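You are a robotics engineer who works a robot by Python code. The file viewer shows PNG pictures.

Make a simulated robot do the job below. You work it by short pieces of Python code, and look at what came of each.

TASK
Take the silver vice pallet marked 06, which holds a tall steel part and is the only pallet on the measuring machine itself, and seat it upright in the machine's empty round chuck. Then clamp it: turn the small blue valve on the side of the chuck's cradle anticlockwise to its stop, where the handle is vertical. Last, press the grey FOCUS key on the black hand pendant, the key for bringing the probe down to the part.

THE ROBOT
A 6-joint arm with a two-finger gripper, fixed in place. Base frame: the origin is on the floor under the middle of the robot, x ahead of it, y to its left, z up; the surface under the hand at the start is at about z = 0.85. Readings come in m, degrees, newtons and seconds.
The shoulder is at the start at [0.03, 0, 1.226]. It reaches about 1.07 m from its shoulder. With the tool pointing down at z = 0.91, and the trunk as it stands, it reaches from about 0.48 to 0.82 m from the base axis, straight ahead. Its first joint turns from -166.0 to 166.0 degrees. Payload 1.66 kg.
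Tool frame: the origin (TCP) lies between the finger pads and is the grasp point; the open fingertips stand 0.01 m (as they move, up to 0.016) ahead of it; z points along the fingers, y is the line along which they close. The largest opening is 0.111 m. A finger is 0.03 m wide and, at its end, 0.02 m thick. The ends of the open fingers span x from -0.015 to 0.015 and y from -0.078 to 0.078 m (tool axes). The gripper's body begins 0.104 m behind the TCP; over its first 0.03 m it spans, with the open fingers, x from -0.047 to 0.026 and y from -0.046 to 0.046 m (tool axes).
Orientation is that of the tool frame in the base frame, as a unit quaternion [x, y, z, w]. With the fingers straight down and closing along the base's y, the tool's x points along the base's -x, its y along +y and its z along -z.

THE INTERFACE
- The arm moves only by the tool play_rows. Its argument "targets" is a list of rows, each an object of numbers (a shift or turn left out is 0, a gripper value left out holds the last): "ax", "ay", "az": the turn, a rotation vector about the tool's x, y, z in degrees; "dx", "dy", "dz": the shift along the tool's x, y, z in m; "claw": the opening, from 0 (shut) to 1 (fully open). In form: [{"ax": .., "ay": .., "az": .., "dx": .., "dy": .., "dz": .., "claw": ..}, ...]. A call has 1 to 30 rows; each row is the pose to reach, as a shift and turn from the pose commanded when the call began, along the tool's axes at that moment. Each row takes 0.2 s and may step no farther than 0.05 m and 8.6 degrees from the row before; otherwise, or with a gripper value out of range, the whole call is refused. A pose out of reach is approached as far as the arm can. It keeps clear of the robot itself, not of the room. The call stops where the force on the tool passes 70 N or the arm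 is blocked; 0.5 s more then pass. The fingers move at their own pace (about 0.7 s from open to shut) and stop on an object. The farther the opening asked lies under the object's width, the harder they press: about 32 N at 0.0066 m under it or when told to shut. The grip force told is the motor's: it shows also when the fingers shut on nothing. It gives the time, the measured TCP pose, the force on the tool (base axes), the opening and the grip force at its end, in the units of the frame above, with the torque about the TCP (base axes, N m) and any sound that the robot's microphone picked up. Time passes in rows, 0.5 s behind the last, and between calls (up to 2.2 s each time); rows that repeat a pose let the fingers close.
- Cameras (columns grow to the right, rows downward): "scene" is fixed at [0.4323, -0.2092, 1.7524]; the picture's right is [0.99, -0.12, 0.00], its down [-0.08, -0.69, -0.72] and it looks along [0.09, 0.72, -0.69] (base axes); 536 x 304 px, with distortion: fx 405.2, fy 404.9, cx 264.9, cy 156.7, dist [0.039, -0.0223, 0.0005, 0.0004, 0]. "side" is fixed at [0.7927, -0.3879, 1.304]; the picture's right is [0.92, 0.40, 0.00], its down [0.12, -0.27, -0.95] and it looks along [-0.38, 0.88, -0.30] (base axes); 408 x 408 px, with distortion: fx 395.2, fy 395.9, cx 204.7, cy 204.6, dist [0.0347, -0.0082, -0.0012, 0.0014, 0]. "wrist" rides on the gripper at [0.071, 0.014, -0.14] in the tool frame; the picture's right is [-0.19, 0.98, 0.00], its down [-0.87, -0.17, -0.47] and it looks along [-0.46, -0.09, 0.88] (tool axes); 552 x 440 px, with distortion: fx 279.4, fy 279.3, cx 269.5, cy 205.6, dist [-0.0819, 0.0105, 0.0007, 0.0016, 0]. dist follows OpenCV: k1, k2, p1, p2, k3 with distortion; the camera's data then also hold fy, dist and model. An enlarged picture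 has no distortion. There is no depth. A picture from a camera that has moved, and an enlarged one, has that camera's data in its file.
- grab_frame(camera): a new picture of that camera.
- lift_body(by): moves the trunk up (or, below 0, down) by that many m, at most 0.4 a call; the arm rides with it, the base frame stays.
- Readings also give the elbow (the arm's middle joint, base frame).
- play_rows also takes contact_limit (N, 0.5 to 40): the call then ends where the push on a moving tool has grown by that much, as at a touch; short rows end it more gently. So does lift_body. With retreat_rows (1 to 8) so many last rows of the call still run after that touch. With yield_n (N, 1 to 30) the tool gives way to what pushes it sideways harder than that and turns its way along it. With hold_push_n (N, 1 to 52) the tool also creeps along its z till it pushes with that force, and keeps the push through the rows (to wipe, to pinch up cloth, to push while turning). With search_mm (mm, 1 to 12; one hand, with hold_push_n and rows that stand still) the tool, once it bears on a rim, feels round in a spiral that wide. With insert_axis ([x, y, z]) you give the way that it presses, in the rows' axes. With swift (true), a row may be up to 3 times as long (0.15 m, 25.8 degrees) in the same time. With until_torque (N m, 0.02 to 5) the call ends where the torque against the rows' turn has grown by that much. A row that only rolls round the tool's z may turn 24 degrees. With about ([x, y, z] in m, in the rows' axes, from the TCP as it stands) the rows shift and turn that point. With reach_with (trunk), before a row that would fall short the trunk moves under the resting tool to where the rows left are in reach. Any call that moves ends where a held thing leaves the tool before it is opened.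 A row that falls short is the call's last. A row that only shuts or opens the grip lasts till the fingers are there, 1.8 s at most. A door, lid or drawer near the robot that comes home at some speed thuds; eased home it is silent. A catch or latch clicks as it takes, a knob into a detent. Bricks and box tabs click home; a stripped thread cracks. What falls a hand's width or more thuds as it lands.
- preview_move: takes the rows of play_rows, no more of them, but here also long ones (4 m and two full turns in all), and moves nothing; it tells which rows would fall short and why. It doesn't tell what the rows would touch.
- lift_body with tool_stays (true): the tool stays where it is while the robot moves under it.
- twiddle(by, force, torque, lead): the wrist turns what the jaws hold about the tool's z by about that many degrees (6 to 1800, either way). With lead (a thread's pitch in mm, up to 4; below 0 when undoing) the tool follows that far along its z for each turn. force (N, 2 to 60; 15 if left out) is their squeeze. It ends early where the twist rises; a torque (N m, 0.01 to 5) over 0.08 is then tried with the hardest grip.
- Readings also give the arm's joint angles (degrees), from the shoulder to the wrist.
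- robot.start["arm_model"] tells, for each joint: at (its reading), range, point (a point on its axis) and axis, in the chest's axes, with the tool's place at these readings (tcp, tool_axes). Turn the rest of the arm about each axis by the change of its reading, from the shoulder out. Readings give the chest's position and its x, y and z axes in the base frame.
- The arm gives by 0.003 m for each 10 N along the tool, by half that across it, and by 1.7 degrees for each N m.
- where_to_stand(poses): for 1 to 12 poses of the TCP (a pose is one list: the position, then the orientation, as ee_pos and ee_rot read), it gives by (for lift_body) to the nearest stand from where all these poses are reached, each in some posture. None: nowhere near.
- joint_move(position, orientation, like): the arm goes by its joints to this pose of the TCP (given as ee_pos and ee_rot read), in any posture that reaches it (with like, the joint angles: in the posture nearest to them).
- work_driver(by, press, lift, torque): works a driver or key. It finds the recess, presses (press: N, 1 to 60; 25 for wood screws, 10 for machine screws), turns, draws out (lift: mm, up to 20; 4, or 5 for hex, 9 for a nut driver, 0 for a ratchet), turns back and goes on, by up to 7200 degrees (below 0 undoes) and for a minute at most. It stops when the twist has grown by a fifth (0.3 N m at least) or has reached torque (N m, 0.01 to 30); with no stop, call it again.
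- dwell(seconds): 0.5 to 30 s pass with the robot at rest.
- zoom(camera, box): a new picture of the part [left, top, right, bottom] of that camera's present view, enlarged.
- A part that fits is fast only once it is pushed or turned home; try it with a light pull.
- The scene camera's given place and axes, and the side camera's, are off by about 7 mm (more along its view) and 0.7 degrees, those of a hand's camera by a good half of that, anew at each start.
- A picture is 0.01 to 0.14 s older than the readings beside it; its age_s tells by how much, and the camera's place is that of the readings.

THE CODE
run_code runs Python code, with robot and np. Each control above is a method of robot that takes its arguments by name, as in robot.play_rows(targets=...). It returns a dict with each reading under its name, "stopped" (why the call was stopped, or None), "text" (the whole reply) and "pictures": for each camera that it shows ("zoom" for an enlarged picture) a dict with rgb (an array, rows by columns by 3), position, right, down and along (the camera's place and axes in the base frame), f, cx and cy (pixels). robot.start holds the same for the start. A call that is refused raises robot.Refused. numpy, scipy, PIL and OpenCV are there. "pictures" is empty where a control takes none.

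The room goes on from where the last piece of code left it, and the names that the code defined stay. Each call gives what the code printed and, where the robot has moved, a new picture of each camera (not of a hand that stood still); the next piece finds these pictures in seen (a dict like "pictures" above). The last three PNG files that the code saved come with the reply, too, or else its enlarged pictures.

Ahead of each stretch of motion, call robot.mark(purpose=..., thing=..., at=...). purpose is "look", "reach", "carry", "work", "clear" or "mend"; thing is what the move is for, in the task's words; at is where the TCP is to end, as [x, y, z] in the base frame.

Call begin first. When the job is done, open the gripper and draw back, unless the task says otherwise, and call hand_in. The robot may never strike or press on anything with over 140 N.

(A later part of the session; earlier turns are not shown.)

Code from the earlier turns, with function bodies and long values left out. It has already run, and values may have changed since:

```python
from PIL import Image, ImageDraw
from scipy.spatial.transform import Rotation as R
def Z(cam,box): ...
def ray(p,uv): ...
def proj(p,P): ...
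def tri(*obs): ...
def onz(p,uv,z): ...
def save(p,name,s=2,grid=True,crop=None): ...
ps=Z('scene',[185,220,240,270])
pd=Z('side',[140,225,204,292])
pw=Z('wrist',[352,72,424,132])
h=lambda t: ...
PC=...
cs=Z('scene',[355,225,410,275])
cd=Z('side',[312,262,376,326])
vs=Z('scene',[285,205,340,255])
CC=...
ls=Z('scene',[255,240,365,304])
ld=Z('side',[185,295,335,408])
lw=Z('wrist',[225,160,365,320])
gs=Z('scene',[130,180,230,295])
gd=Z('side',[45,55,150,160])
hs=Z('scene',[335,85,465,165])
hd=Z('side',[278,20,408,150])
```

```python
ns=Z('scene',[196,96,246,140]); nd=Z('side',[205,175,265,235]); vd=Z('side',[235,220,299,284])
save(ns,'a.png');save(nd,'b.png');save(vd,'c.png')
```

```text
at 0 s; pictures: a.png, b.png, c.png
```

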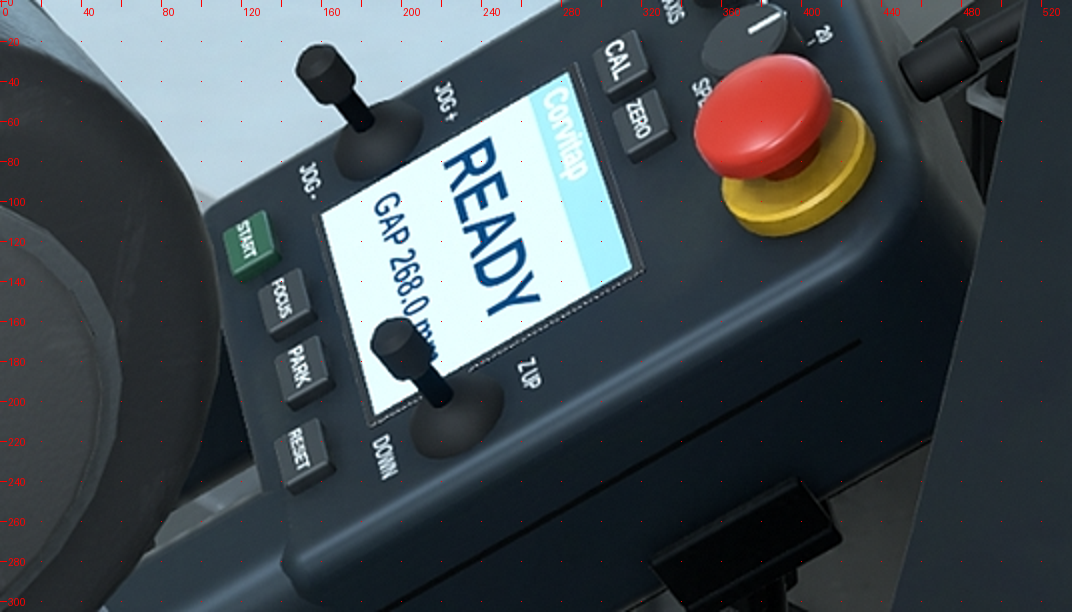

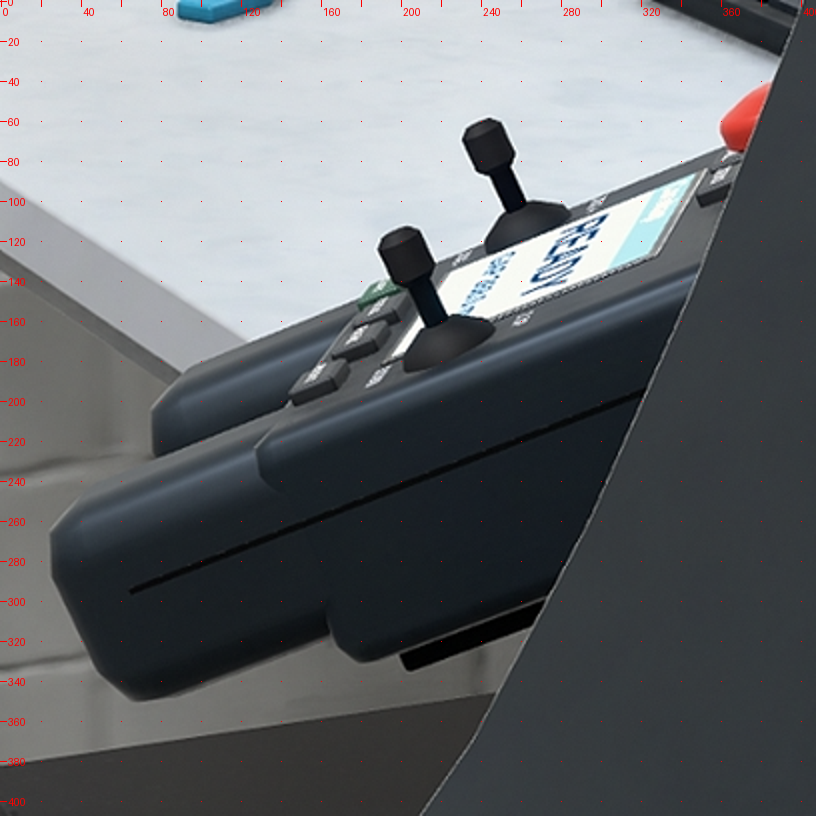

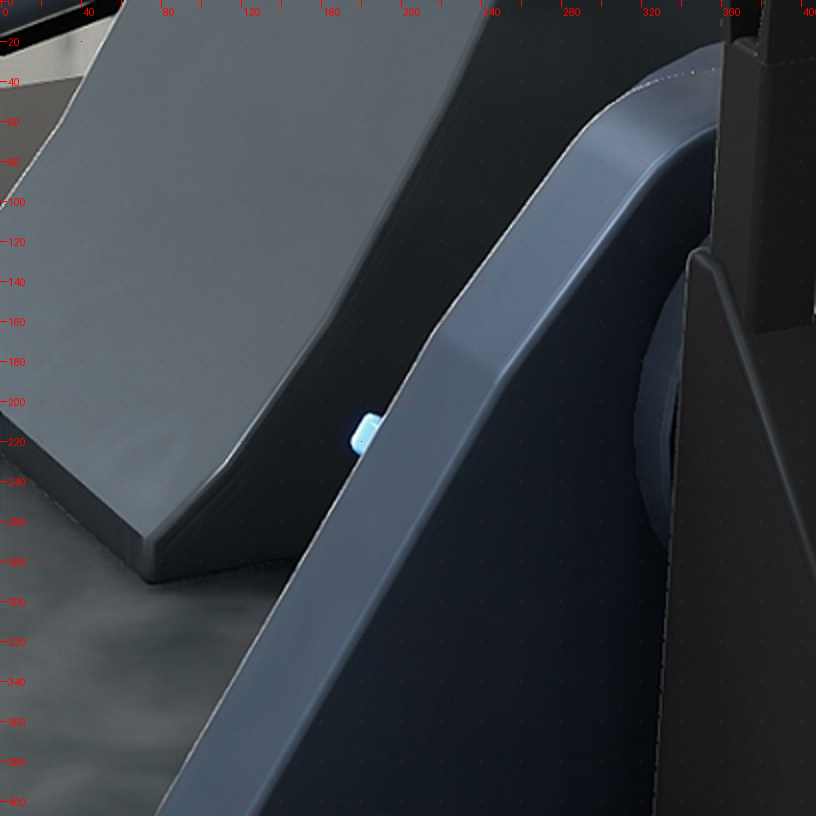

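```python
from scipy.optimize import least_squares
OBS=[]  # name, cam, pic, uv, toolpose or None, sigma px
def add(name,cam,p,uv2,tool=None,s=1.0,sc=2):
    OBS.append((name,cam,{k:v for k,v in p.items() if k!='rgb'},np.array([uv2[0]/sc-.5,uv2[1]/sc-.5]),tool,s))
for k,v in PC.items():
    for c,p,u in zip(('scene','side','wrist'),(ps,pd,pw),v): add('p'+k,c,p,u)
for k,v in CC.items():
    for c,p,u in zip(('scene','side'),(cs,cd),v): add(k,c,p,u,s=1 if len(k)!=3 else 2)
LM={'m1':[(260,584),(118,362),(648,148)],'m2':[(361,555),(189,373),(667,208)],'m3':[(648,473),(373,343),(690,404)],'m4':[(632,234),(435,221),(845,424)],'m5':[(767,319),(491,277),(778,492)],
'm6':[None,(167,475),(527,265)],'m7':[None,(356,594),(483,433)],'m8':[None,(396,798),(329,524)],'m9':[None,(80,711),(282,329)],'m10':[None,(624,628),(469,646)],'m11':[None,(751,530),(558,718)],'m12':[(964,110),(673,177),None]}
for k,v in LM.items():
    for c,p,u in zip(('scene','side','wrist'),(ls,ld,lw),v):
        if u: add(k,c,p,u,s=.7)
T0=(np.array(robot.start['ee_pos']),R.from_quat(robot.start['ee_rot']).as_matrix())
G={'g1':[(439,176),(186,70)],'g2':[(567,163),(310,67)],'f1':[(473,194),(215,108)],'f2':[(542,187),(282,107)],'t1':[(516,555),(138,712)],'t2':[(619,542),(250,718)]}
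for k,v in G.items():
    for c,p,u in zip(('scene','side'),(gs,gd),v): add(k,c,p,u,tool=T0,s=2 if k[0]=='t' else .7)
NN={'reset':[(299,453),(317,376)],'park':[(298,368),(356,337)],'focus':[(282,299),(377,309)],'start':[(247,241),(380,289)],'zero':[(638,121),(720,178)],'j1':[(319,60),(482,125)],'j2':[(393,335),(399,235)],'zup':[(529,374),(521,320)],'down':[(383,458),(377,377)],'jogp':[(446,101),(596,203)],'scrTR':[(633,268),(654,253)],'scrTL':[(568,72),(697,173)]}
for k,v in NN.items():
    for c,p,u in zip(('scene','side'),(ns,nd),v): add(k,c,p,u,s=1.5)
add('col','scene',gs,(976,136),s=1.5);add('col','side',vd,(150,583),s=2);add('col','wrist',robot.start['pictures']['wrist'],(918,316),s=1.5)
add('lens','scene',hs,(478,520),s=3);add('lens','side',hd,(397,662),s=2)
add('vtip','scene',vs,(490,290),s=3);add('vtip','side',vd,(358,438),s=3)
def corr(p,cam,C=None):
    c=(CAL if C is None else C)[cam]
    M=np.stack([p['right'],p['down'],p['along']],1)
    M2=M@R.from_rotvec(c[3:]).as_matrix()
    q=dict(p);q['position']=p['position']+M@c[:3];q['right'],q['down'],q['along']=M2.T
    return q
CAL={c:np.zeros(6) for c in('scene','side','wrist')}
PTS={}
def extra(P):
    r=[(P['g1'][0]+P['g2'][0])/2/.001,(P['f1'][0]+P['f2'][0])/2/.001,(P['t1'][0]+P['t2'][0])/2/.001,((P['t1'][1]+P['t2'][1])/2+.077)/.0015,((P['t1'][2]+P['t2'][2])/2-.001)/.003]
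    r+=[(P['g1'][1]-P['g2'][1])/.0005,(P['g1'][2]-P['g2'][2])/.0005]
    r+=[(P[a][2]-P[b][2])/.0003 for a,b in(('L1','L2'),('m6','m8'),('m7','m8'),('m2','m7'),('m3','m10'),('m5','m11'))]
    return r
def BA(verbose=True):
    global CAL
    names=sorted({o[0] for o in OBS if sum(q[0]==o[0] for q in OBS)>1})
    x0=[CAL[c] for c in('scene','side','wrist')]
    for n in names:
        if n not in PTS:
            A=np.zeros((3,3));b=np.zeros(3)
            for o in OBS:
                if o[0]==n:
                    oo,d=ray(corr(o[2],o[1]),o[3])
                    if o[4] is not None: oo=o[4][1].T@(oo-o[4][0]);d=o[4][1].T@d
                    M=np.eye(3)-np.outer(d,d);A+=M;b+=M@oo
            PTS[n]=np.linalg.solve(A,b)
        x0.append(PTS[n])
    x0=np.concatenate(x0)
    def unpack(x): return {c:x[6*i:6*i+6] for i,c in enumerate(('scene','side','wrist'))},{n:x[18+3*i:21+3*i] for i,n in enumerate(names)}
    ob=[o for o in OBS if o[0] in names]
    ci=np.array([('scene','side','wrist').index(o[1]) for o in ob]);ni=np.array([names.index(o[0]) for o in ob])
    Ms=np.array([np.stack([o[2]['right'],o[2]['down'],o[2]['along']],1) for o in ob]);Ps=np.array([o[2]['position'] for o in ob])
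    TR=np.array([np.eye(3) if o[4] is None else o[4][1] for o in ob]);TP=np.array([np.zeros(3) if o[4] is None else o[4][0] for o in ob])
    xy=[]
    for o,M in zip(ob,Ms):
        d=np.linalg.solve(M,ray(o[2],o[3])[1]);xy.append(d[:2]/d[2])
    xy=np.array(xy);W=np.array([1/np.hypot(o[5]/o[2]['f'],0.0006 if o[1]=='wrist' else 0.0001) for o in ob])
    def f(x):
        C,P=unpack(x);cc=x[:18].reshape(3,6);Rc=R.from_rotvec(cc[:,3:]).as_matrix()
        X=np.einsum('nij,nj->ni',TR,x[18:].reshape(-1,3)[ni])+TP
        Y=np.einsum('nji,nj->ni',Ms,X-Ps)-cc[ci,:3];Y=np.einsum('nji,nj->ni',Rc[ci],Y)
        r=list(((Y[:,:2]/Y[:,2:]-xy)*W[:,None]).ravel())
        for c in C:
            k=.55 if c=='wrist' else 1
            r+=list(C[c][:3]/(np.array([.004,.004,.007])*k))+list(C[c][3:]/(np.radians(.45)*k))
        return np.array(r+extra(P))
    s=least_squares(f,x0,x_scale=.001,loss='soft_l1',f_scale=2.5)
    CAL,P=unpack(s.x);PTS.update(P)
    r=f(s.x);cov=np.linalg.inv(s.jac.T@s.jac);sd=np.sqrt(np.diag(cov))
    print('cost',s.cost,len(r)-len(x0))
    for i,c in enumerate(CAL): print(c,(CAL[c][:3]*1000).round(1),np.degrees(CAL[c][3:]).round(2),'sd',(sd[6*i:6*i+3]*1000).round(1),np.degrees(sd[6*i+3:6*i+6]).round(2))
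    for o,e in zip(ob,r[:2*len(ob)].reshape(-1,2)):
        if np.abs(e).max()>2.5: print('  res',o[0],o[1],e.round(1))
    for i,n in enumerate(names):
        if verbose is True or (verbose and n in verbose): print(n,P[n].round(4),(sd[18+3*i:21+3*i]*1000).round(1))
BA()
```

```text
cost 12.089558602738494 97
scene [4.2 8.  1.8] [-0.15  0.45  0.13] sd [2.3 2.7 4.4] [0.21 0.21 0.17]
side [ 3.8 -1.   2.5] [-0.08 -0.09  0.4 ] sd [2.5 2.6 4.7] [0.19 0.19 0.2 ]
wrist [-0.   0.7 -6. ] [-0.22 -0.11  0.05] sd [1.7 1.6 2.2] [0.18 0.19 0.18]
L1 [0.741  0.2891 0.9664] [3.2 2.6 3.6]
L1a [0.7286 0.2857 0.9654] [3.1 2.8 3.7]
L1b [0.7383 0.2757 0.9654] [3.2 2.7 3.7]
L1c [0.7546 0.2922 0.9654] [3.3 2.9 3.7]
L1d [0.7443 0.3015 0.9658] [3.3 2.9 3.8]
L2 [0.7961 0.2342 0.9665] [3.5 2.5 3.6]
L2a [0.7828 0.2312 0.9653] [3.5 2.6 3.6]
L2b [0.7992 0.2477 0.9654] [3.6 2.7 3.7]
col [0.5224 0.5082 0.8496] [2.6 4.9 5.1]
down [0.3909 0.7653 0.9306] [2.9 7.6 5.3]
f1 [ 0.0083 -0.0437 -0.1123] [0.7 1.5 2.1]
f2 [-0.0082 -0.0436 -0.1122] [0.7 1.5 2.1]
focus [0.369  0.8279 0.9281] [3.1 8.5 5.6]
g1 [ 0.0153 -0.0429 -0.1195] [0.7 1.5 2.2]
g2 [-0.0152 -0.0428 -0.1194] [0.7 1.5 2.1]
hole [0.7687 0.2618 0.9616] [3.4 2.6 3.6]
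j1 [0.3823 0.8664 0.967 ] [3.1 9.  5.5]
j2 [0.3962 0.764  0.9662] [2.8 7.5 5.1]
jogp [0.4103 0.8733 0.9478] [3.1 9.  5.6]
lens [0.7368 0.2929 1.2331] [3.1 3.1 2.8]
m1 [0.5321 0.2213 0.8523] [2.1 2.3 4.2]
m10 [0.7269 0.1198 0.8839] [3.1 2.2 3.9]
m11 [0.7551 0.1509 0.902 ] [3.3 2.3 3.9]
m12 [0.7101 0.2786 0.9353] [3.  2.6 3.8]
m2 [0.5576 0.2255 0.8523] [2.2 2.4 4.1]
m3 [0.6246 0.2219 0.8839] [2.5 2.3 3.9]
m4 [0.6308 0.2745 0.9025] [2.6 2.5 3.9]
m5 [0.6577 0.2481 0.902 ] [2.7 2.4 3.9]
m6 [0.5716 0.1705 0.8523] [2.3 2.2 4.1]
m7 [0.6449 0.1409 0.8523] [2.7 2.2 4.1]
m8 [0.6781 0.0698 0.8523] [2.8 2.2 4.1]
m9 [0.585  0.0713 0.8462] [2.4 2.1 4.1]
pA [0.3756 0.3539 0.979 ] [1.6 2.9 3.6]
pB [0.3931 0.3367 0.979 ] [1.6 2.7 3.5]
pC [0.3976 0.341  0.979 ] [1.6 2.8 3.5]
pD [0.3803 0.3585 0.9789] [1.6 2.9 3.6]
pE [0.3889 0.3167 0.9054] [1.7 2.7 4. ]
pF [0.3556 0.3495 0.9054] [1.8 3.  4.1]
pG [0.3833 0.3109 0.8965] [1.7 2.7 4. ]
pH [0.3499 0.3439 0.8961] [1.8 3.  4.1]
pI [0.4177 0.3452 0.9053] [1.8 2.9 4. ]
pS1 [0.4013 0.3327 0.9058] [1.7 2.8 4. ]
park [0.3724 0.8024 0.9281] [3.  8.2 5.5]
reset [0.372  0.7753 0.9257] [2.9 7.8 5.4]
scrTL [0.4393 0.863  0.9611] [3.1 8.8 5.5]
scrTR [0.4503 0.7885 0.9609] [2.9 7.7 5.2]
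start [0.3608 0.8538 0.9255] [3.2 8.9 5.8]
t1 [ 0.0141 -0.0769  0.0021] [1.  1.5 2.2]
t2 [-0.0136 -0.0765  0.0019] [1.  1.5 2.2]
vtip [0.61   0.3286 0.972 ] [2.5 3.2 3.8]
zero [0.4541 0.8312 0.9691] [3.  8.3 5.3]
zup [0.4247 0.7703 0.9471] [2.8 7.6 5.2]
at 0 s; pictures: none, as the robot has not moved
```

```python
def onplane(p,cam,uv2,P0,n,sc=2):
    o,d=ray(corr(p,cam),(uv2[0]/sc-.5,uv2[1]/sc-.5));n=np.array(n,float)
    return o+d*((np.array(P0)-o)@n)/(d@n)
Fv=np.array([1,1,0])/2**.5;Lv=np.array([-1,1,0])/2**.5;Zv=np.array([0,0,1.]);MM=np.stack([Fv,Lv,Zv])
pc=sum(PTS['p'+k] for k in 'ABCD')/4;pc0=pc*[1,1,0]
print('pc',pc,MM@pc)
for k in 'ABCDEFGHI': print(k,(MM@(PTS['p'+k]-pc0)).round(4))
for uv in [(316,522),(275,574),(276,624),(289,634),(546,587),(567,571),(567,521),(526,486),(423,564)]:
    print('face',uv,(MM@(onplane(pd,'side',uv,PTS['pE'],Lv)-pc0)).round(4))
for uv in [(313,632),(316,671),(526,631),(526,592)]:
    print('plate',uv,(MM@(onplane(pd,'side',uv,pc-.0205*Lv,Lv)-pc0)).round(4))
n=pc-pd['position'];n[2]=0
for uv in [(350,692),(436,690),(352,713),(434,711),(367,675),(420,672)]:
    print('stud',uv,(MM@(onplane(pd,'side',uv,pc,n)-pc0)).round(4))
tl=lambda X:(T0[1].T@(X-T0[0])).round(4)
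for uv in [(420,180),(465,335),(543,597),(562,650),(575,667)]:
    print('fin +x',uv,tl(onplane(gd,'side',uv,T0[0]+[-.015,0,0],[1,0,0])))
for uv in [(520,180),(560,335),(627,597),(640,648),(655,668),(690,625),(585,155)]:
    print('fin -x',uv,tl(onplane(gd,'side',uv,T0[0]+[.015,0,0],[1,0,0])))
for uv in [(377,180),(355,340),(313,660),(301,735),(290,757),(250,718),(315,135)]:
    print('near -x',uv,tl(onplane(gd,'side',uv,T0[0]+[.015,0,0],[1,0,0])))
for uv in [(499,285),(611,297),(548,243),(565,338)]: print('hole',(MM@(onplane(cs,'scene',uv,PTS['hole'],Zv)-PTS['hole'])).round(4))
for k in('hole','L1b','L2a','lens','vtip','col','focus'): print(k,(MM@PTS[k]).round(4))
```

```text
pc [0.38663334 0.34753213 0.97896948] [ 0.51913338 -0.02764873  0.97896948]
A [-0.0033  0.0124  0.979 ]
B [-0.0031 -0.0122  0.979 ]
C [ 0.0031 -0.0124  0.979 ]
D [0.0033 0.0123 0.9789]
E [-0.0202 -0.0234  0.9054]
F [-0.0206  0.0234  0.9054]
G [-0.0283 -0.0236  0.8965]
H [-0.0285  0.0234  0.8961]
I [ 0.0203 -0.0236  0.9053]
face (316, 522) [-0.02   -0.0234  0.9055]
face (275, 574) [-0.0282 -0.0234  0.8965]
face (276, 624) [-0.0284 -0.0234  0.8863]
face (289, 634) [-0.0261 -0.0234  0.8838]
face (546, 587) [ 0.0239 -0.0234  0.8837]
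face (567, 571) [ 0.0282 -0.0234  0.8862]
face (567, 521) [ 0.0284 -0.0234  0.8965]
face (526, 486) [ 0.0205 -0.0234  0.9052]
face (423, 564) [ 1.000e-04 -2.340e-02  8.931e-01]
plate (313, 632) [-0.0207 -0.0205  0.8818]
plate (316, 671) [-0.0205 -0.0205  0.8736]
plate (526, 631) [ 0.0207 -0.0205  0.8737]
plate (526, 592) [ 0.0209 -0.0205  0.8819]
stud (350, 692) [-0.0079  0.0023  0.8553]
stud (436, 690) [ 0.008  -0.0023  0.8548]
stud (352, 713) [-0.0077  0.0022  0.8508]
stud (434, 711) [ 0.0075 -0.0022  0.8503]
stud (367, 675) [-0.0046  0.0013  0.8588]
stud (420, 672) [ 0.0051 -0.0015  0.8588]
fin +x (420, 180) [ 0.0148  0.0269 -0.099 ]
fin +x (465, 335) [ 0.0149  0.0384 -0.0657]
fin +x (543, 597) [ 0.015   0.0602 -0.0046]
fin +x (562, 650) [0.015  0.0662 0.0087]
fin +x (575, 667) [0.015  0.071  0.0135]
fin -x (520, 180) [-0.0152  0.022  -0.0986]
fin -x (560, 335) [-0.0151  0.0324 -0.0662]
fin -x (627, 597) [-0.015   0.0513 -0.0068]
fin -x (640, 648) [-0.015   0.0551  0.0054]
fin -x (655, 668) [-0.015   0.0607  0.0108]
fin -x (690, 625) [-0.015   0.0765  0.0027]
fin -x (585, 155) [-0.0152  0.0464 -0.1039]
near -x (377, 180) [-0.0152 -0.0256 -0.0986]
near -x (355, 340) [-0.0151 -0.0367 -0.068 ]
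near -x (313, 660) [-0.015  -0.0584 -0.007 ]
near -x (301, 735) [-0.015  -0.0641  0.0072]
near -x (290, 757) [-0.015  -0.0679  0.011 ]
near -x (250, 718) [-0.015  -0.0782  0.0016]
near -x (315, 135) [-0.0152 -0.0432 -0.1069]
hole [-0.0053  0.0086  0.    ]
hole [ 0.005  -0.0089  0.    ]
hole [0.0086 0.0055 0.    ]
hole [-0.0082 -0.0061 -0.    ]
hole [ 0.7287 -0.3584  0.9616]
L1b [ 0.717  -0.3271  0.9654]
L2a [ 0.717  -0.3901  0.9653]
lens [ 0.7282 -0.3139  1.2331]
vtip [ 0.6637 -0.199   0.972 ]
col [ 0.7288 -0.0101  0.8496]
focus [0.8463 0.3245 0.9281]
at 0 s; pictures: none, as the robot has not moved
```

```python
def W(u,v,z): return MM.T@np.array([u,v,z])
def ori(z,y):
    z=np.array(z,float);z/=np.linalg.norm(z);y=np.array(y,float);y-=z*(y@z);y/=np.linalg.norm(y)
    return R.from_matrix(np.stack([np.cross(y,z),y,z],1))
th=np.radians(50)
Rg=ori(Fv*np.cos(th)-Zv*np.sin(th),Lv)
Pg=W(.519+.008,-.0276,.903)
Pc=W(.7287+.008,-.3584,.991)
Rv=ori(-Lv,Zv);Pv=W(.668,-.208,.972)
print(Rv.as_matrix())
po=lambda P,Q:[*map(float,P),*map(float,Q.as_quat())]
zg=Rg.as_matrix()[:,2]
print(robot.where_to_stand(poses=[po(Pg,Rg),po(Pg-.07*zg,Rg),po(Pg+[0,0,.12],Rg),po(Pc,Rg),po(Pc+[0,0,.04],Rg)])['text'])
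print(robot.where_to_stand(poses=[po(Pg,Rg)])['text'])
def ik(P,Q,sh):
    w=P-.25*Q.as_matrix()[:,2]-[.03,0,sh];az=np.arctan2(w[1],w[0]);r=np.hypot(*w[:2])-.1;z=w[2];d=np.hypot(r,z)
    a,b=.3744,.3456
    q2=np.arctan2(r,z)-np.arccos((a*a+d*d-b*b)/2/a/d);q4=q2+np.pi-np.arccos((a*a+b*b-d*d)/2/a/b)
    t=R.from_euler('z',-az).apply(Q.as_matrix()[:,2])
    return np.degrees([-az,q2,q4,q4-q2,np.arctan2(t[1],-t[2]),np.arccos(t[0])]).round(1)
for sh in(1.226,1.1,1.05,1.01):
    print(sh,ik(Pg,Rg,sh),ik(Pg-.07*zg,Rg,sh),ik(Pg+[0,0,.12],Rg,sh),ik(Pc,Rg,sh))
w0=robot.start['pictures']['wrist']
for uv in[(466,0),(398,140),(180,594),(780,0)]: print('edge',(MM@onplane(w0,'wrist',uv,[0,0,.85],Zv)).round(3))
for uv in[(250,272),(600,432)]: print('head',(MM@onplane(hs,'scene',uv,[0,0,1.30],Zv)).round(3))
for uv in[(100,283),(370,275),(100,95),(420,40)]: print('head',(MM@onplane(hd,'side',uv,W(.68,0,0),Fv)).round(3))
s0=robot.start['pictures']['scene'];nr=np.array([-.4518,.8921,0])
for uv in[(428,322),(495,320),(345,320),(430,380),(215,449),(215,487),(190,338),(290,445)]:
    X=onplane(s0,'scene',uv,np.array([.03,0,0])-.05*nr,nr,sc=2.5);print('arm',uv,round((X-[.03,0,0])@[.8921,.4518,0],3),X[2].round(3))
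```

```text
[[ 0.70710678  0.          0.70710678]
 [ 0.70710678  0.         -0.70710678]
 [ 0.          1.          0.        ]]
by: -0.2
by: -0.2
1.226 [-43.9  56.3 191.1 134.8   0.9  50. ] [-43.8  45.8 191.4 145.6   1.   50. ] [-43.9  28.8 169.2 140.4   0.9  50. ] [-13.7  56.3 136.6  80.2  23.5  56.7]
1.1 [-43.9  27.4 167.8 140.4   0.9  50. ] [-43.8  10.6 157.7 147.1   1.   50. ] [-43.9   2.6 138.7 136.1   0.9  50. ] [-13.7  43.8 122.9  79.1  23.5  56.7]
1.05 [-43.9  16.1 155.8 139.8   0.9  50. ] [-43.8  -1.2 143.  144.2   1.   50. ] [-43.9  -4.7 127.1 131.8   0.9  50. ] [-13.7  39.9 116.6  76.7  23.5  56.7]
1.01 [-43.9   7.9 145.9 138.    0.9  50. ] [-43.8  -8.6 132.2 140.8   1.   50. ] [-43.9  -9.  118.6 127.5   0.9  50. ] [-13.7  37.3 111.2  73.9  23.5  56.7]
edge [ 0.239 -0.04   0.85 ]
edge [ 0.243 -0.157  0.85 ]
edge [ 0.243 -0.798  0.85 ]
edge [0.437 0.098 0.85 ]
head [ 0.697 -0.256  1.3  ]
head [ 0.695 -0.342  1.3  ]
head [ 0.68  -0.244  1.326]
head [ 0.68  -0.351  1.324]
head [ 0.68  -0.239  1.372]
head [ 0.68  -0.36   1.371]
arm (428, 322) 0.367 1.471
arm (495, 320) 0.397 1.459
arm (345, 320) 0.335 1.487
arm (430, 380) 0.363 1.44
arm (215, 449) 0.273 1.45
arm (215, 487) 0.267 1.431
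arm (190, 338) 0.281 1.504
arm (290, 445) 0.3 1.436
at 0 s; pictures: scene, wrist, side
```

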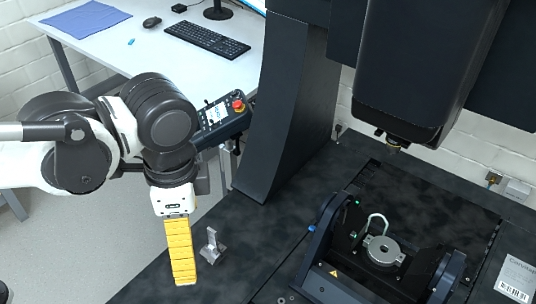

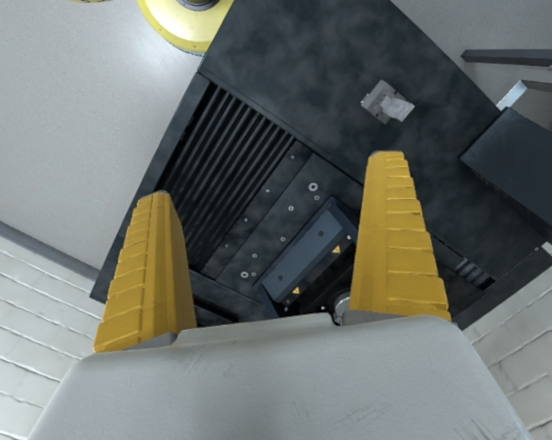

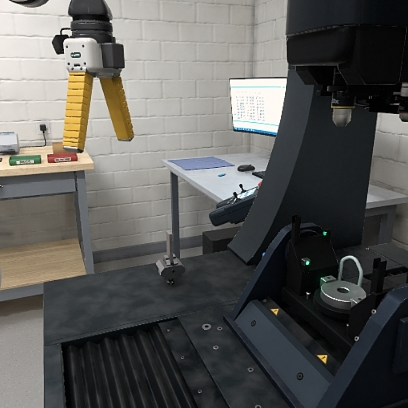

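```python
from scipy.spatial.transform import Slerp
from scipy.interpolate import CubicSpline, PchipInterpolator
def show(r):
    global LAST
    LAST=r
    print({k:r[k] for k in('stopped','t','ee_pos','ee_rot','ft_force','moment','gripper_width','grip_force','joint angles','chest position') if k in r},'uvz',(MM@r['ee_pos']).round(4))
def TT(r=None):
    r=r or LAST
    return (np.array(r['ee_pos']),R.from_quat(r['ee_rot']).as_matrix())
def torows(poses):
    P0,Q0=CMD;rows=[]
    for p in poses:
        d=Q0.inv().apply(p[0]-P0);a=(Q0.inv()*p[1]).as_rotvec(degrees=True)
        row=dict(zip(('dx','dy','dz','ax','ay','az'),map(float,[*d,*a])))
        if len(p)>2 and p[2] is not None: row['claw']=float(p[2])
        rows.append(row)
    return rows
def path(wps,step=.03,ang=6,claw=None,nmin=2,start=None):
    wps=[start or CMD]+list(wps)
    c=[0]
    for a,b in zip(wps,wps[1:]): c.append(c[-1]+max(np.linalg.norm(b[0]-a[0])/step,np.degrees((a[1].inv()*b[1]).magnitude())/ang,1e-3))
    c=np.array(c);n=max(nmin,int(np.ceil(c[-1]*1.2)))
    sp=PchipInterpolator(c,np.array([MM@w[0] for w in wps]));sl=Slerp(c,R.concatenate([w[1] for w in wps]))
    t=(np.arange(n)+.5)/n;v=np.minimum(1,np.minimum(t,1-t)/.2+.1);s=np.cumsum(v)/v.sum()
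    return [(MM.T@sp(min(x,1)*c[-1]),sl(min(x,1)*c[-1]),None if claw is None else claw[0]+(claw[1]-claw[0])*x) for x in s]
def play(poses,**kw):
    global CMD
    r=robot.play_rows(targets=torows(poses),**kw)
    CMD=(poses[-1][0],poses[-1][1]) if not r['stopped'] else (np.array(r['ee_pos']),R.from_quat(r['ee_rot']))
    show(r);return r
def prev(poses): print(len(poses),robot.preview_move(targets=torows(poses))['text'])
robot.mark(purpose='reach',thing='silver vice pallet 06',at=[float(x) for x in Pg])
r=robot.lift_body(by=-.2);show(r)
CMD=(np.array(r['ee_pos']),R.from_quat(r['ee_rot']))
for off in([-.05,0,.06],[-.045,0,.085],[-.04,0,.11]):
    prev(path([(Pg+W(*off),Rg),(Pg,Rg)]))
```

```text
{'stopped': None, 't': 3.0, 'ee_pos': [0.3613, 0.1677, 1.0105], 'ee_rot': [0.0, 1.0, 0.0, 0.001], 'ft_force': [-0.6, -0.3, 0.4], 'moment': [0.02, 0.02, 0.03], 'gripper_width': 0.1107, 'grip_force': 0.1, 'joint angles': [-26.8, -6.9, 0.0, 113.3, 0.0, 90.0, 26.7], 'chest position': [0.0006, -0.0002, 1.0255]} uvz [ 0.3741 -0.1369  1.0105]
16 every row is in reach
16 every row is in reach
17 every row is in reach
at 3 s; pictures: scene, wrist, side
```

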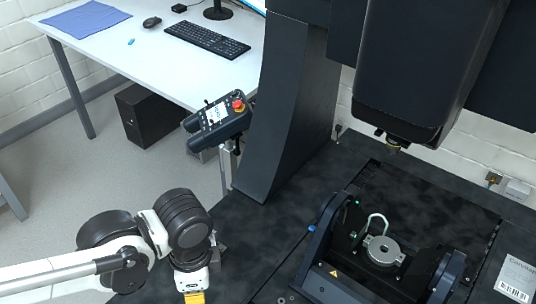

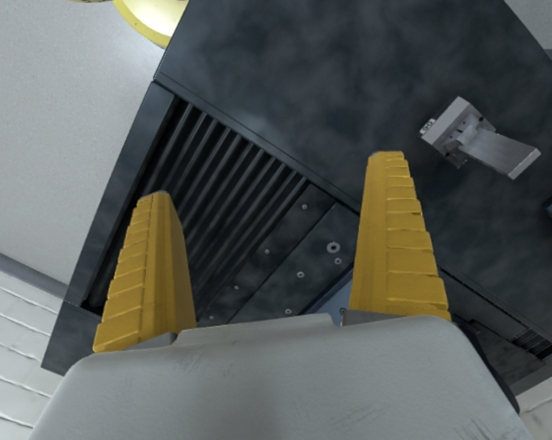

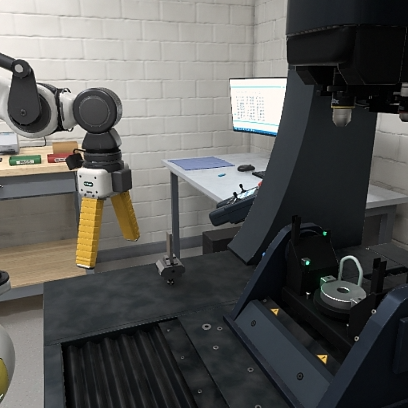

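```python
T1=TT()
def ovl(p,cam,name,tool=None,s=2,names=None,pts=None):
    im=Image.fromarray(p['rgb']);im=im.resize((int(im.width*s),int(im.height*s)),Image.BICUBIC);d=ImageDraw.Draw(im)
    q=corr(p,cam);tn={o[0] for o in OBS if o[4] is not None};out={}
    for n,X in (pts or PTS).items():
        if names and n not in names: continue
        if n in tn:
            if tool is None: continue
            X=tool[0]+tool[1]@X
        if (X-q['position'])@q['along']<.02: continue
        u=(proj(q,X)[0]+.5)*s
        if 0<u[0]<im.width and 0<u[1]<im.height:
            d.ellipse([u[0]-1,u[1]-1,u[0]+1,u[1]+1],fill=(255,0,0));d.text((u[0]+8,u[1]+4),n,fill=(255,80,80));out[n]=tuple(int(round(a)) for a in u)
    im.save(name);print(name,out)
a1=Z('wrist',[410,85,550,195]);b1=Z('wrist',[225,195,375,325]);c1=Z('side',[55,165,165,275])
ovl(a1,'wrist','a.png');ovl(b1,'wrist','b.png');ovl(c1,'side','c.png',T1)
```

```text
a.png {'pA': (976, 518), 'pB': (744, 715), 'pC': (778, 748), 'pD': (1011, 555), 'pE': (166, 512), 'pF': (456, 209), 'pG': (92, 463), 'pH': (370, 163), 'pI': (354, 669), 'pS1': (278, 577)}
b.png {'m1': (774, 359), 'm2': (804, 453), 'm3': (844, 797), 'm6': (553, 541), 'm7': (472, 792), 'm9': (124, 630)}
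c.png {'f1': (221, 221), 'f2': (281, 228), 'g1': (196, 186), 'g2': (305, 199), 'pE': (811, 763), 'pF': (769, 702), 'pG': (786, 795), 'pH': (746, 733), 't1': (155, 734), 't2': (253, 753)}
at 3 s; pictures: a.png, b.png, c.png
```

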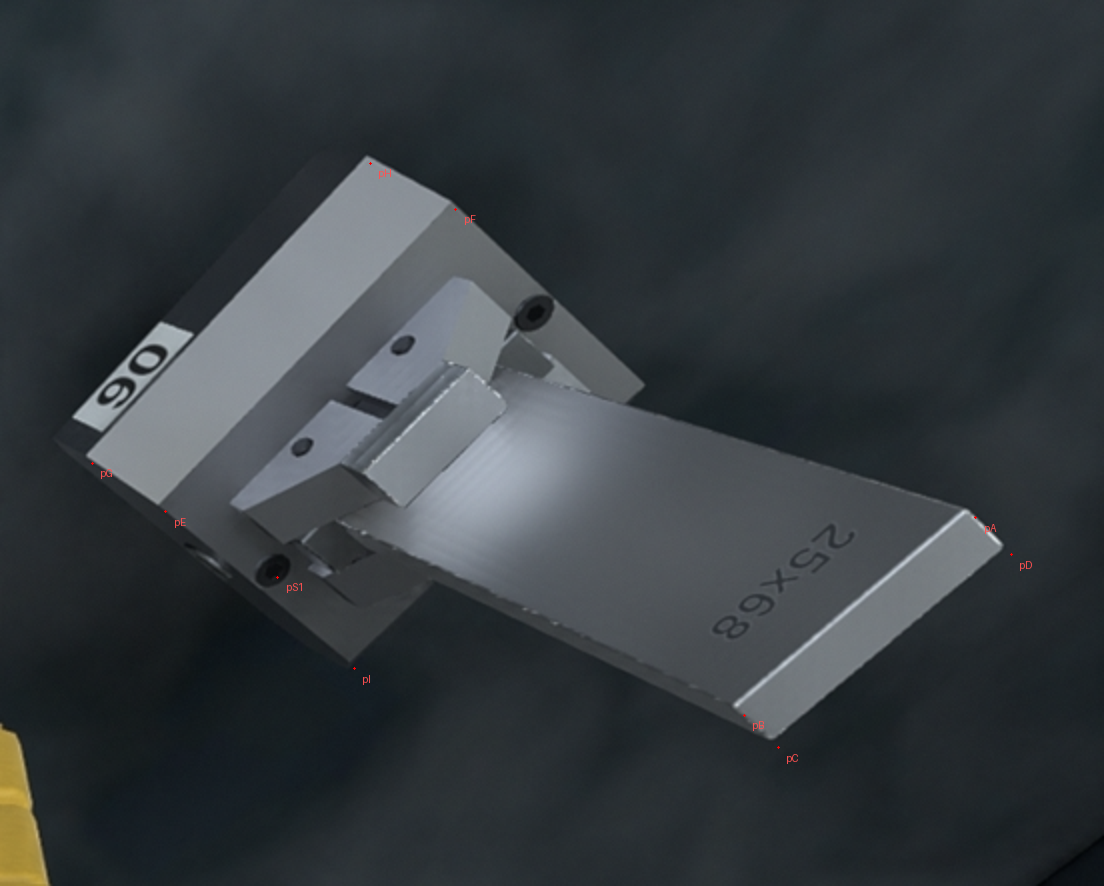

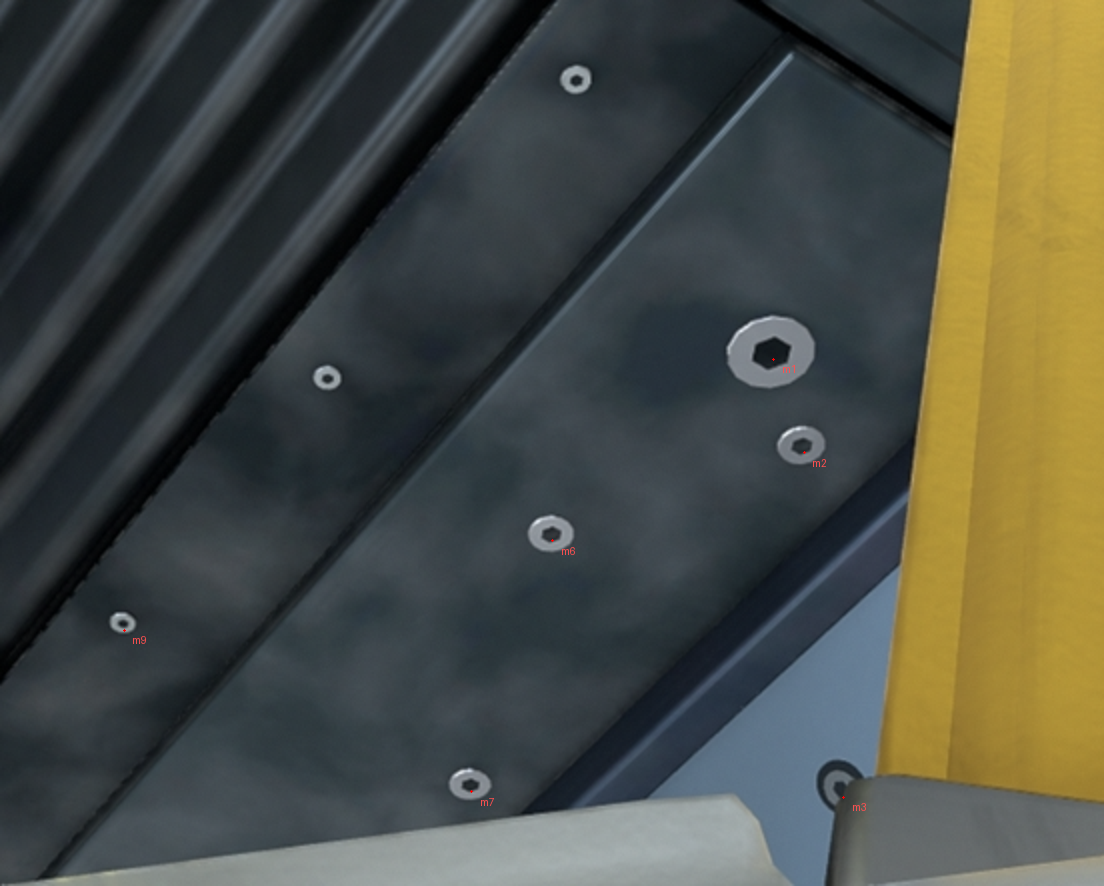

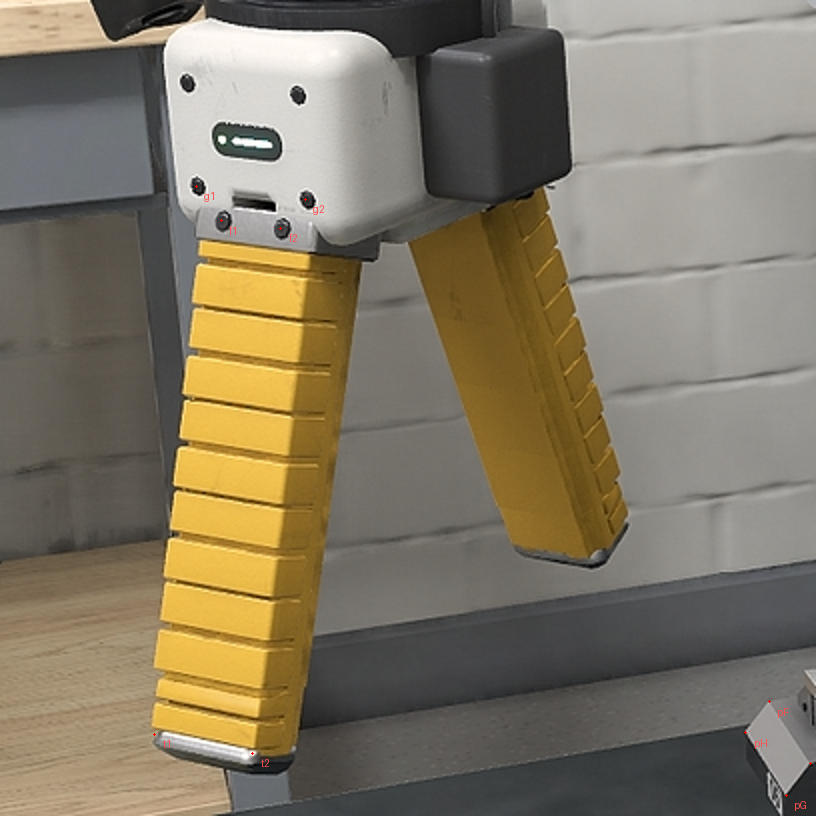

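```python
for k,u in {'pA':(966,511),'pB':(735,706),'pC':(770,740),'pD':(1003,547),'pE':(160,505),'pF':(451,202),'pG':(87,456),'pH':(366,155),'pI':(349,662),'pS1':(273,570)}.items(): add(k,'wrist',a1,u)
for k,u in {'m1':(771,352),'m2':(801,445),'m3':(840,789),'m6':(551,534),'m7':(470,784),'m9':(123,622)}.items(): add(k,'wrist',b1,u)
for k,u in {'f1':(223,220),'f2':(282,229),'g1':(198,186),'g2':(307,200)}.items(): add(k,'side',c1,u,tool=T1,s=.7)
BA(['pA','pC','hole','col'])
pc=sum(PTS['p'+k] for k in 'ABCD')/4
Pg=pc*[1,1,0]+.008*Fv+[0,0,PTS['pE'][2]-.0025];print(pc,Pg)
robot.mark(purpose='reach',thing='silver vice pallet 06',at=[float(x) for x in Pg])
play(path([(Pg-.06*zg,Rg)],claw=(1,.78)));
T2=TT()
a2=Z('wrist',[170,30,370,300]);c2=Z('side',[60,170,200,310]);b2=Z('scene',[130,200,250,304])
ovl(a2,'wrist','a.png');ovl(b2,'scene','b.png',T2);ovl(c2,'side','c.png',T2)
```

```text
cost 17.89800985605207 137
scene [ 7.1  9.2 -0.3] [-0.04  0.21  0.3 ] sd [1.7 1.9 2.2] [0.1  0.16 0.13]
side [ 3.2 -0.3  1.8] [-0.05 -0.08  0.55] sd [2.1 2.3 1.6] [0.13 0.17 0.07]
wrist [ 1.3  0.4 -7.5] [-0.03 -0.19 -0.02] sd [1.5 1.4 2. ] [0.04 0.1  0.16]
col [0.5208 0.5112 0.8472] [1.8 3.  2.9]
hole [0.7682 0.2629 0.9596] [1.  2.  2.1]
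pA [0.3739 0.3557 0.9781] [1.2 1.6 2.2]
pC [0.396  0.3427 0.9779] [1.2 1.6 2.2]
[0.38496231 0.34930566 0.97796095] [0.39061917 0.35496252 0.90156031]
{'stopped': None, 't': 5.7, 'ee_pos': [0.3637, 0.3266, 0.949], 'ee_rot': [-0.36, 0.869, 0.131, 0.314], 'ft_force': [-0.4, -0.6, -0.9], 'moment': [0.01, 0.0, 0.01], 'gripper_width': 0.0877, 'grip_force': 1.1, 'joint angles': [-44.2, -3.1, 0.0, 138.8, 0.7, 50.1, -1.1], 'chest position': [0.0005, -0.0003, 1.0255]} uvz [ 0.4881 -0.0262  0.949 ]
a.png {'col': (641, 559), 'm12': (1, 823), 'm4': (29, 700), 'pA': (654, 744), 'pB': (534, 761), 'pC': (538, 767), 'pD': (655, 750), 'pE': (433, 419), 'pF': (647, 378), 'pG': (420, 363), 'pH': (639, 318), 'pI': (475, 501), 'pS1': (467, 463), 'vtip': (182, 873)}
b.png {'col': (962, 34), 'f1': (524, 363), 'f2': (547, 320), 'g1': (501, 381), 'g2': (543, 301), 'pA': (634, 167), 'pB': (680, 199), 'pC': (692, 188), 'pD': (645, 156), 'pE': (687, 350), 'pF': (602, 289), 'pG': (675, 376), 'pH': (590, 314), 'pI': (755, 282), 'pS1': (716, 312), 't1': (750, 416), 't2': (784, 351)}
c.png {'f1': (364, 313), 'f2': (399, 279), 'g1': (335, 313), 'g2': (399, 251), 'pA': (618, 355), 'pB': (637, 377), 'pC': (652, 374), 'pD': (634, 353), 'pE': (608, 571), 'pF': (575, 523), 'pG': (589, 596), 'pH': (557, 547), 'pI': (709, 554), 'pS1': (657, 559), 't1': (592, 558), 't2': (647, 502)}
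at 6 s; pictures: scene, wrist, side, a.png, b.png, c.png
```

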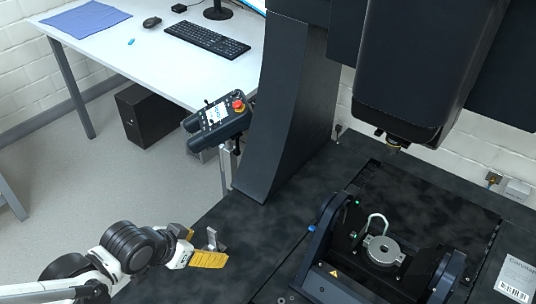

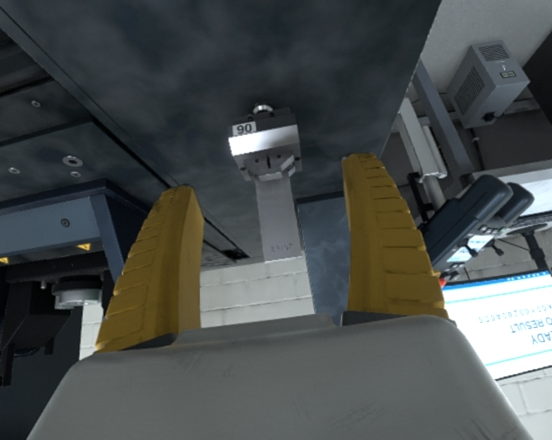

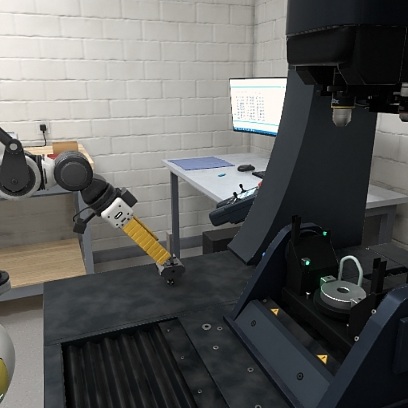

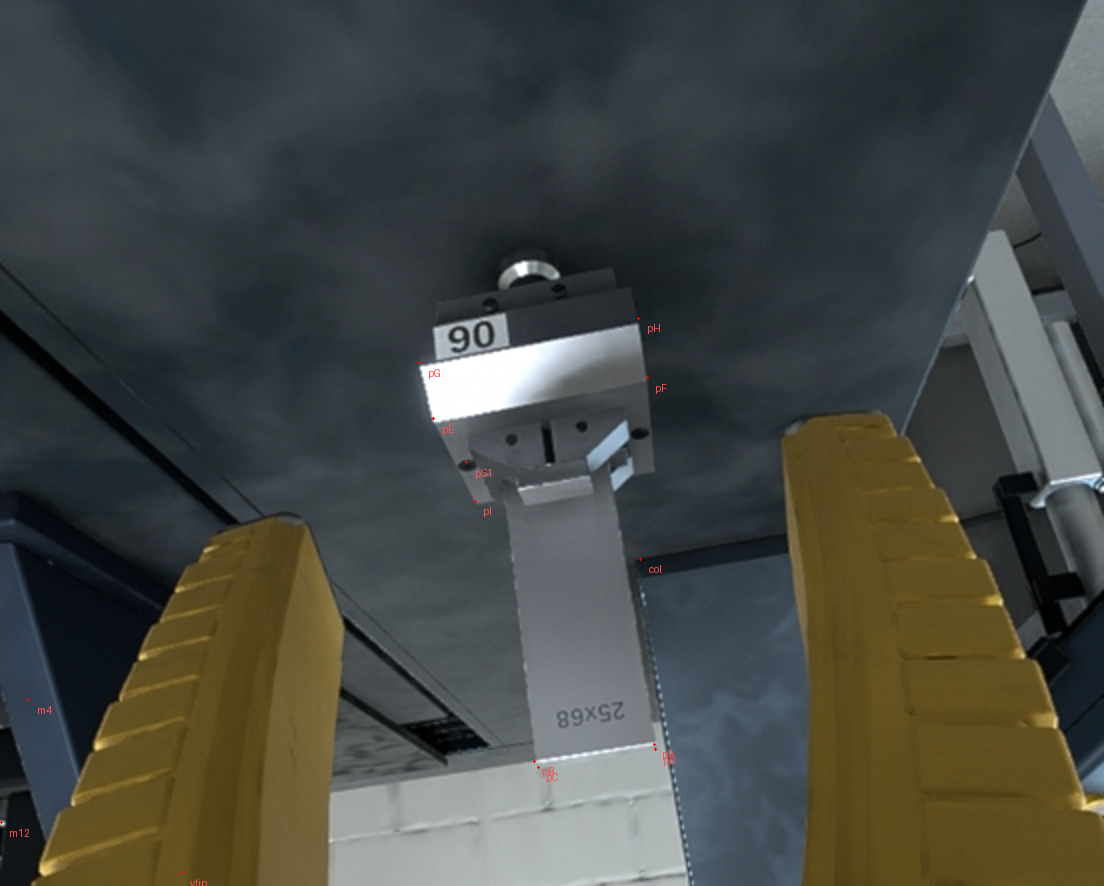

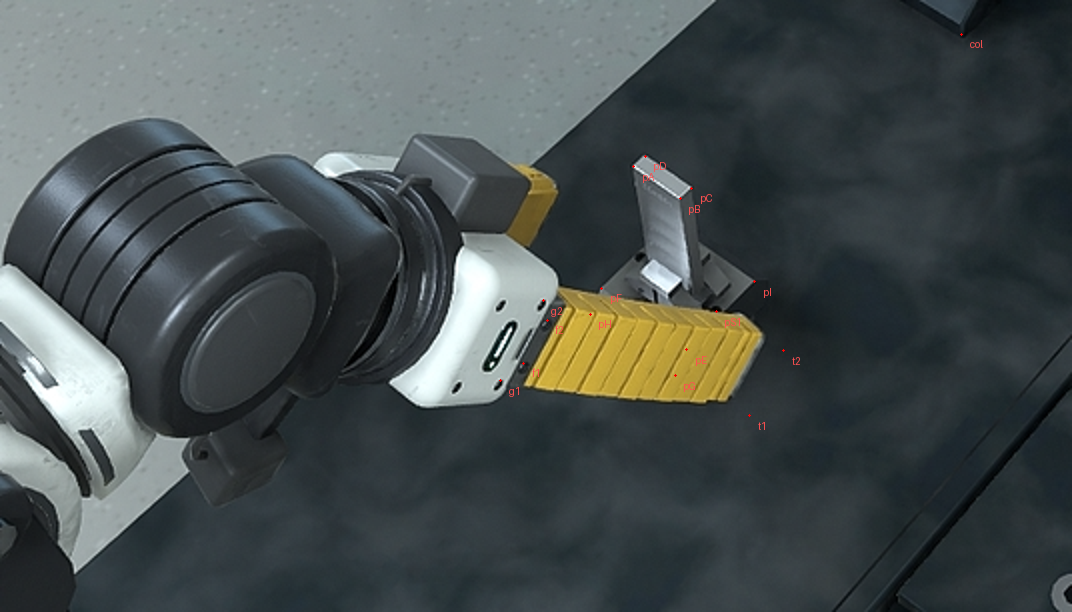

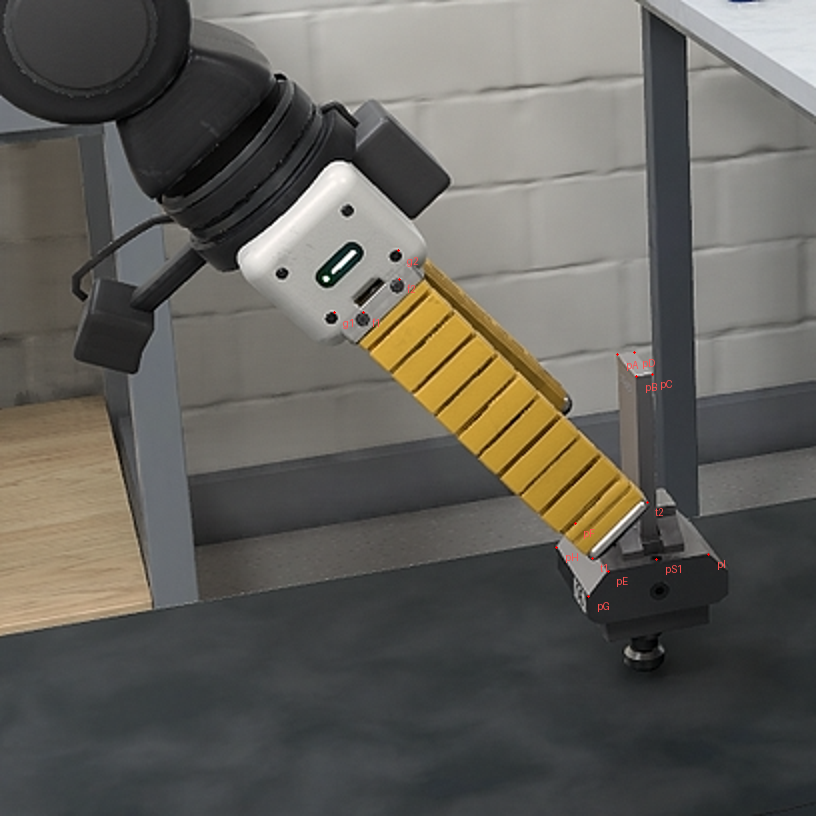

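```python
a3=Z('wrist',[215,95,315,190]);b3=Z('wrist',[0,140,150,320]);c3=Z('wrist',[420,170,540,300])
ovl(a3,'wrist','a.png');ovl(b3,'wrist','b.png');ovl(c3,'wrist','c.png')
```

```text
a.png {'pE': (252, 556), 'pF': (870, 437), 'pG': (213, 394), 'pH': (846, 265), 'pI': (373, 794), 'pS1': (349, 683)}
b.png {'L1': (723, 778), 'L1a': (717, 771), 'L1b': (676, 777), 'L1c': (728, 778), 'L1d': (765, 774), 'L2': (505, 809), 'L2a': (495, 802), 'L2b': (556, 803), 'hole': (616, 778), 'm1': (560, 108), 'm10': (18, 487), 'm11': (184, 582), 'm12': (711, 663), 'm2': (577, 168), 'm3': (521, 398), 'm4': (749, 490), 'm5': (624, 509), 'm6': (244, 143), 'm7': (108, 264), 'vtip': (967, 735)}
c.png {'down': (464, 437), 'focus': (638, 421), 'j1': (683, 580), 'j2': (495, 580), 'jogp': (545, 538), 'park': (592, 417), 'reset': (556, 399), 'scrTL': (440, 605), 'scrTR': (298, 609), 'start': (698, 410), 'zero': (355, 641), 'zup': (353, 535)}
at 6 s; pictures: a.png, b.png, c.png
```

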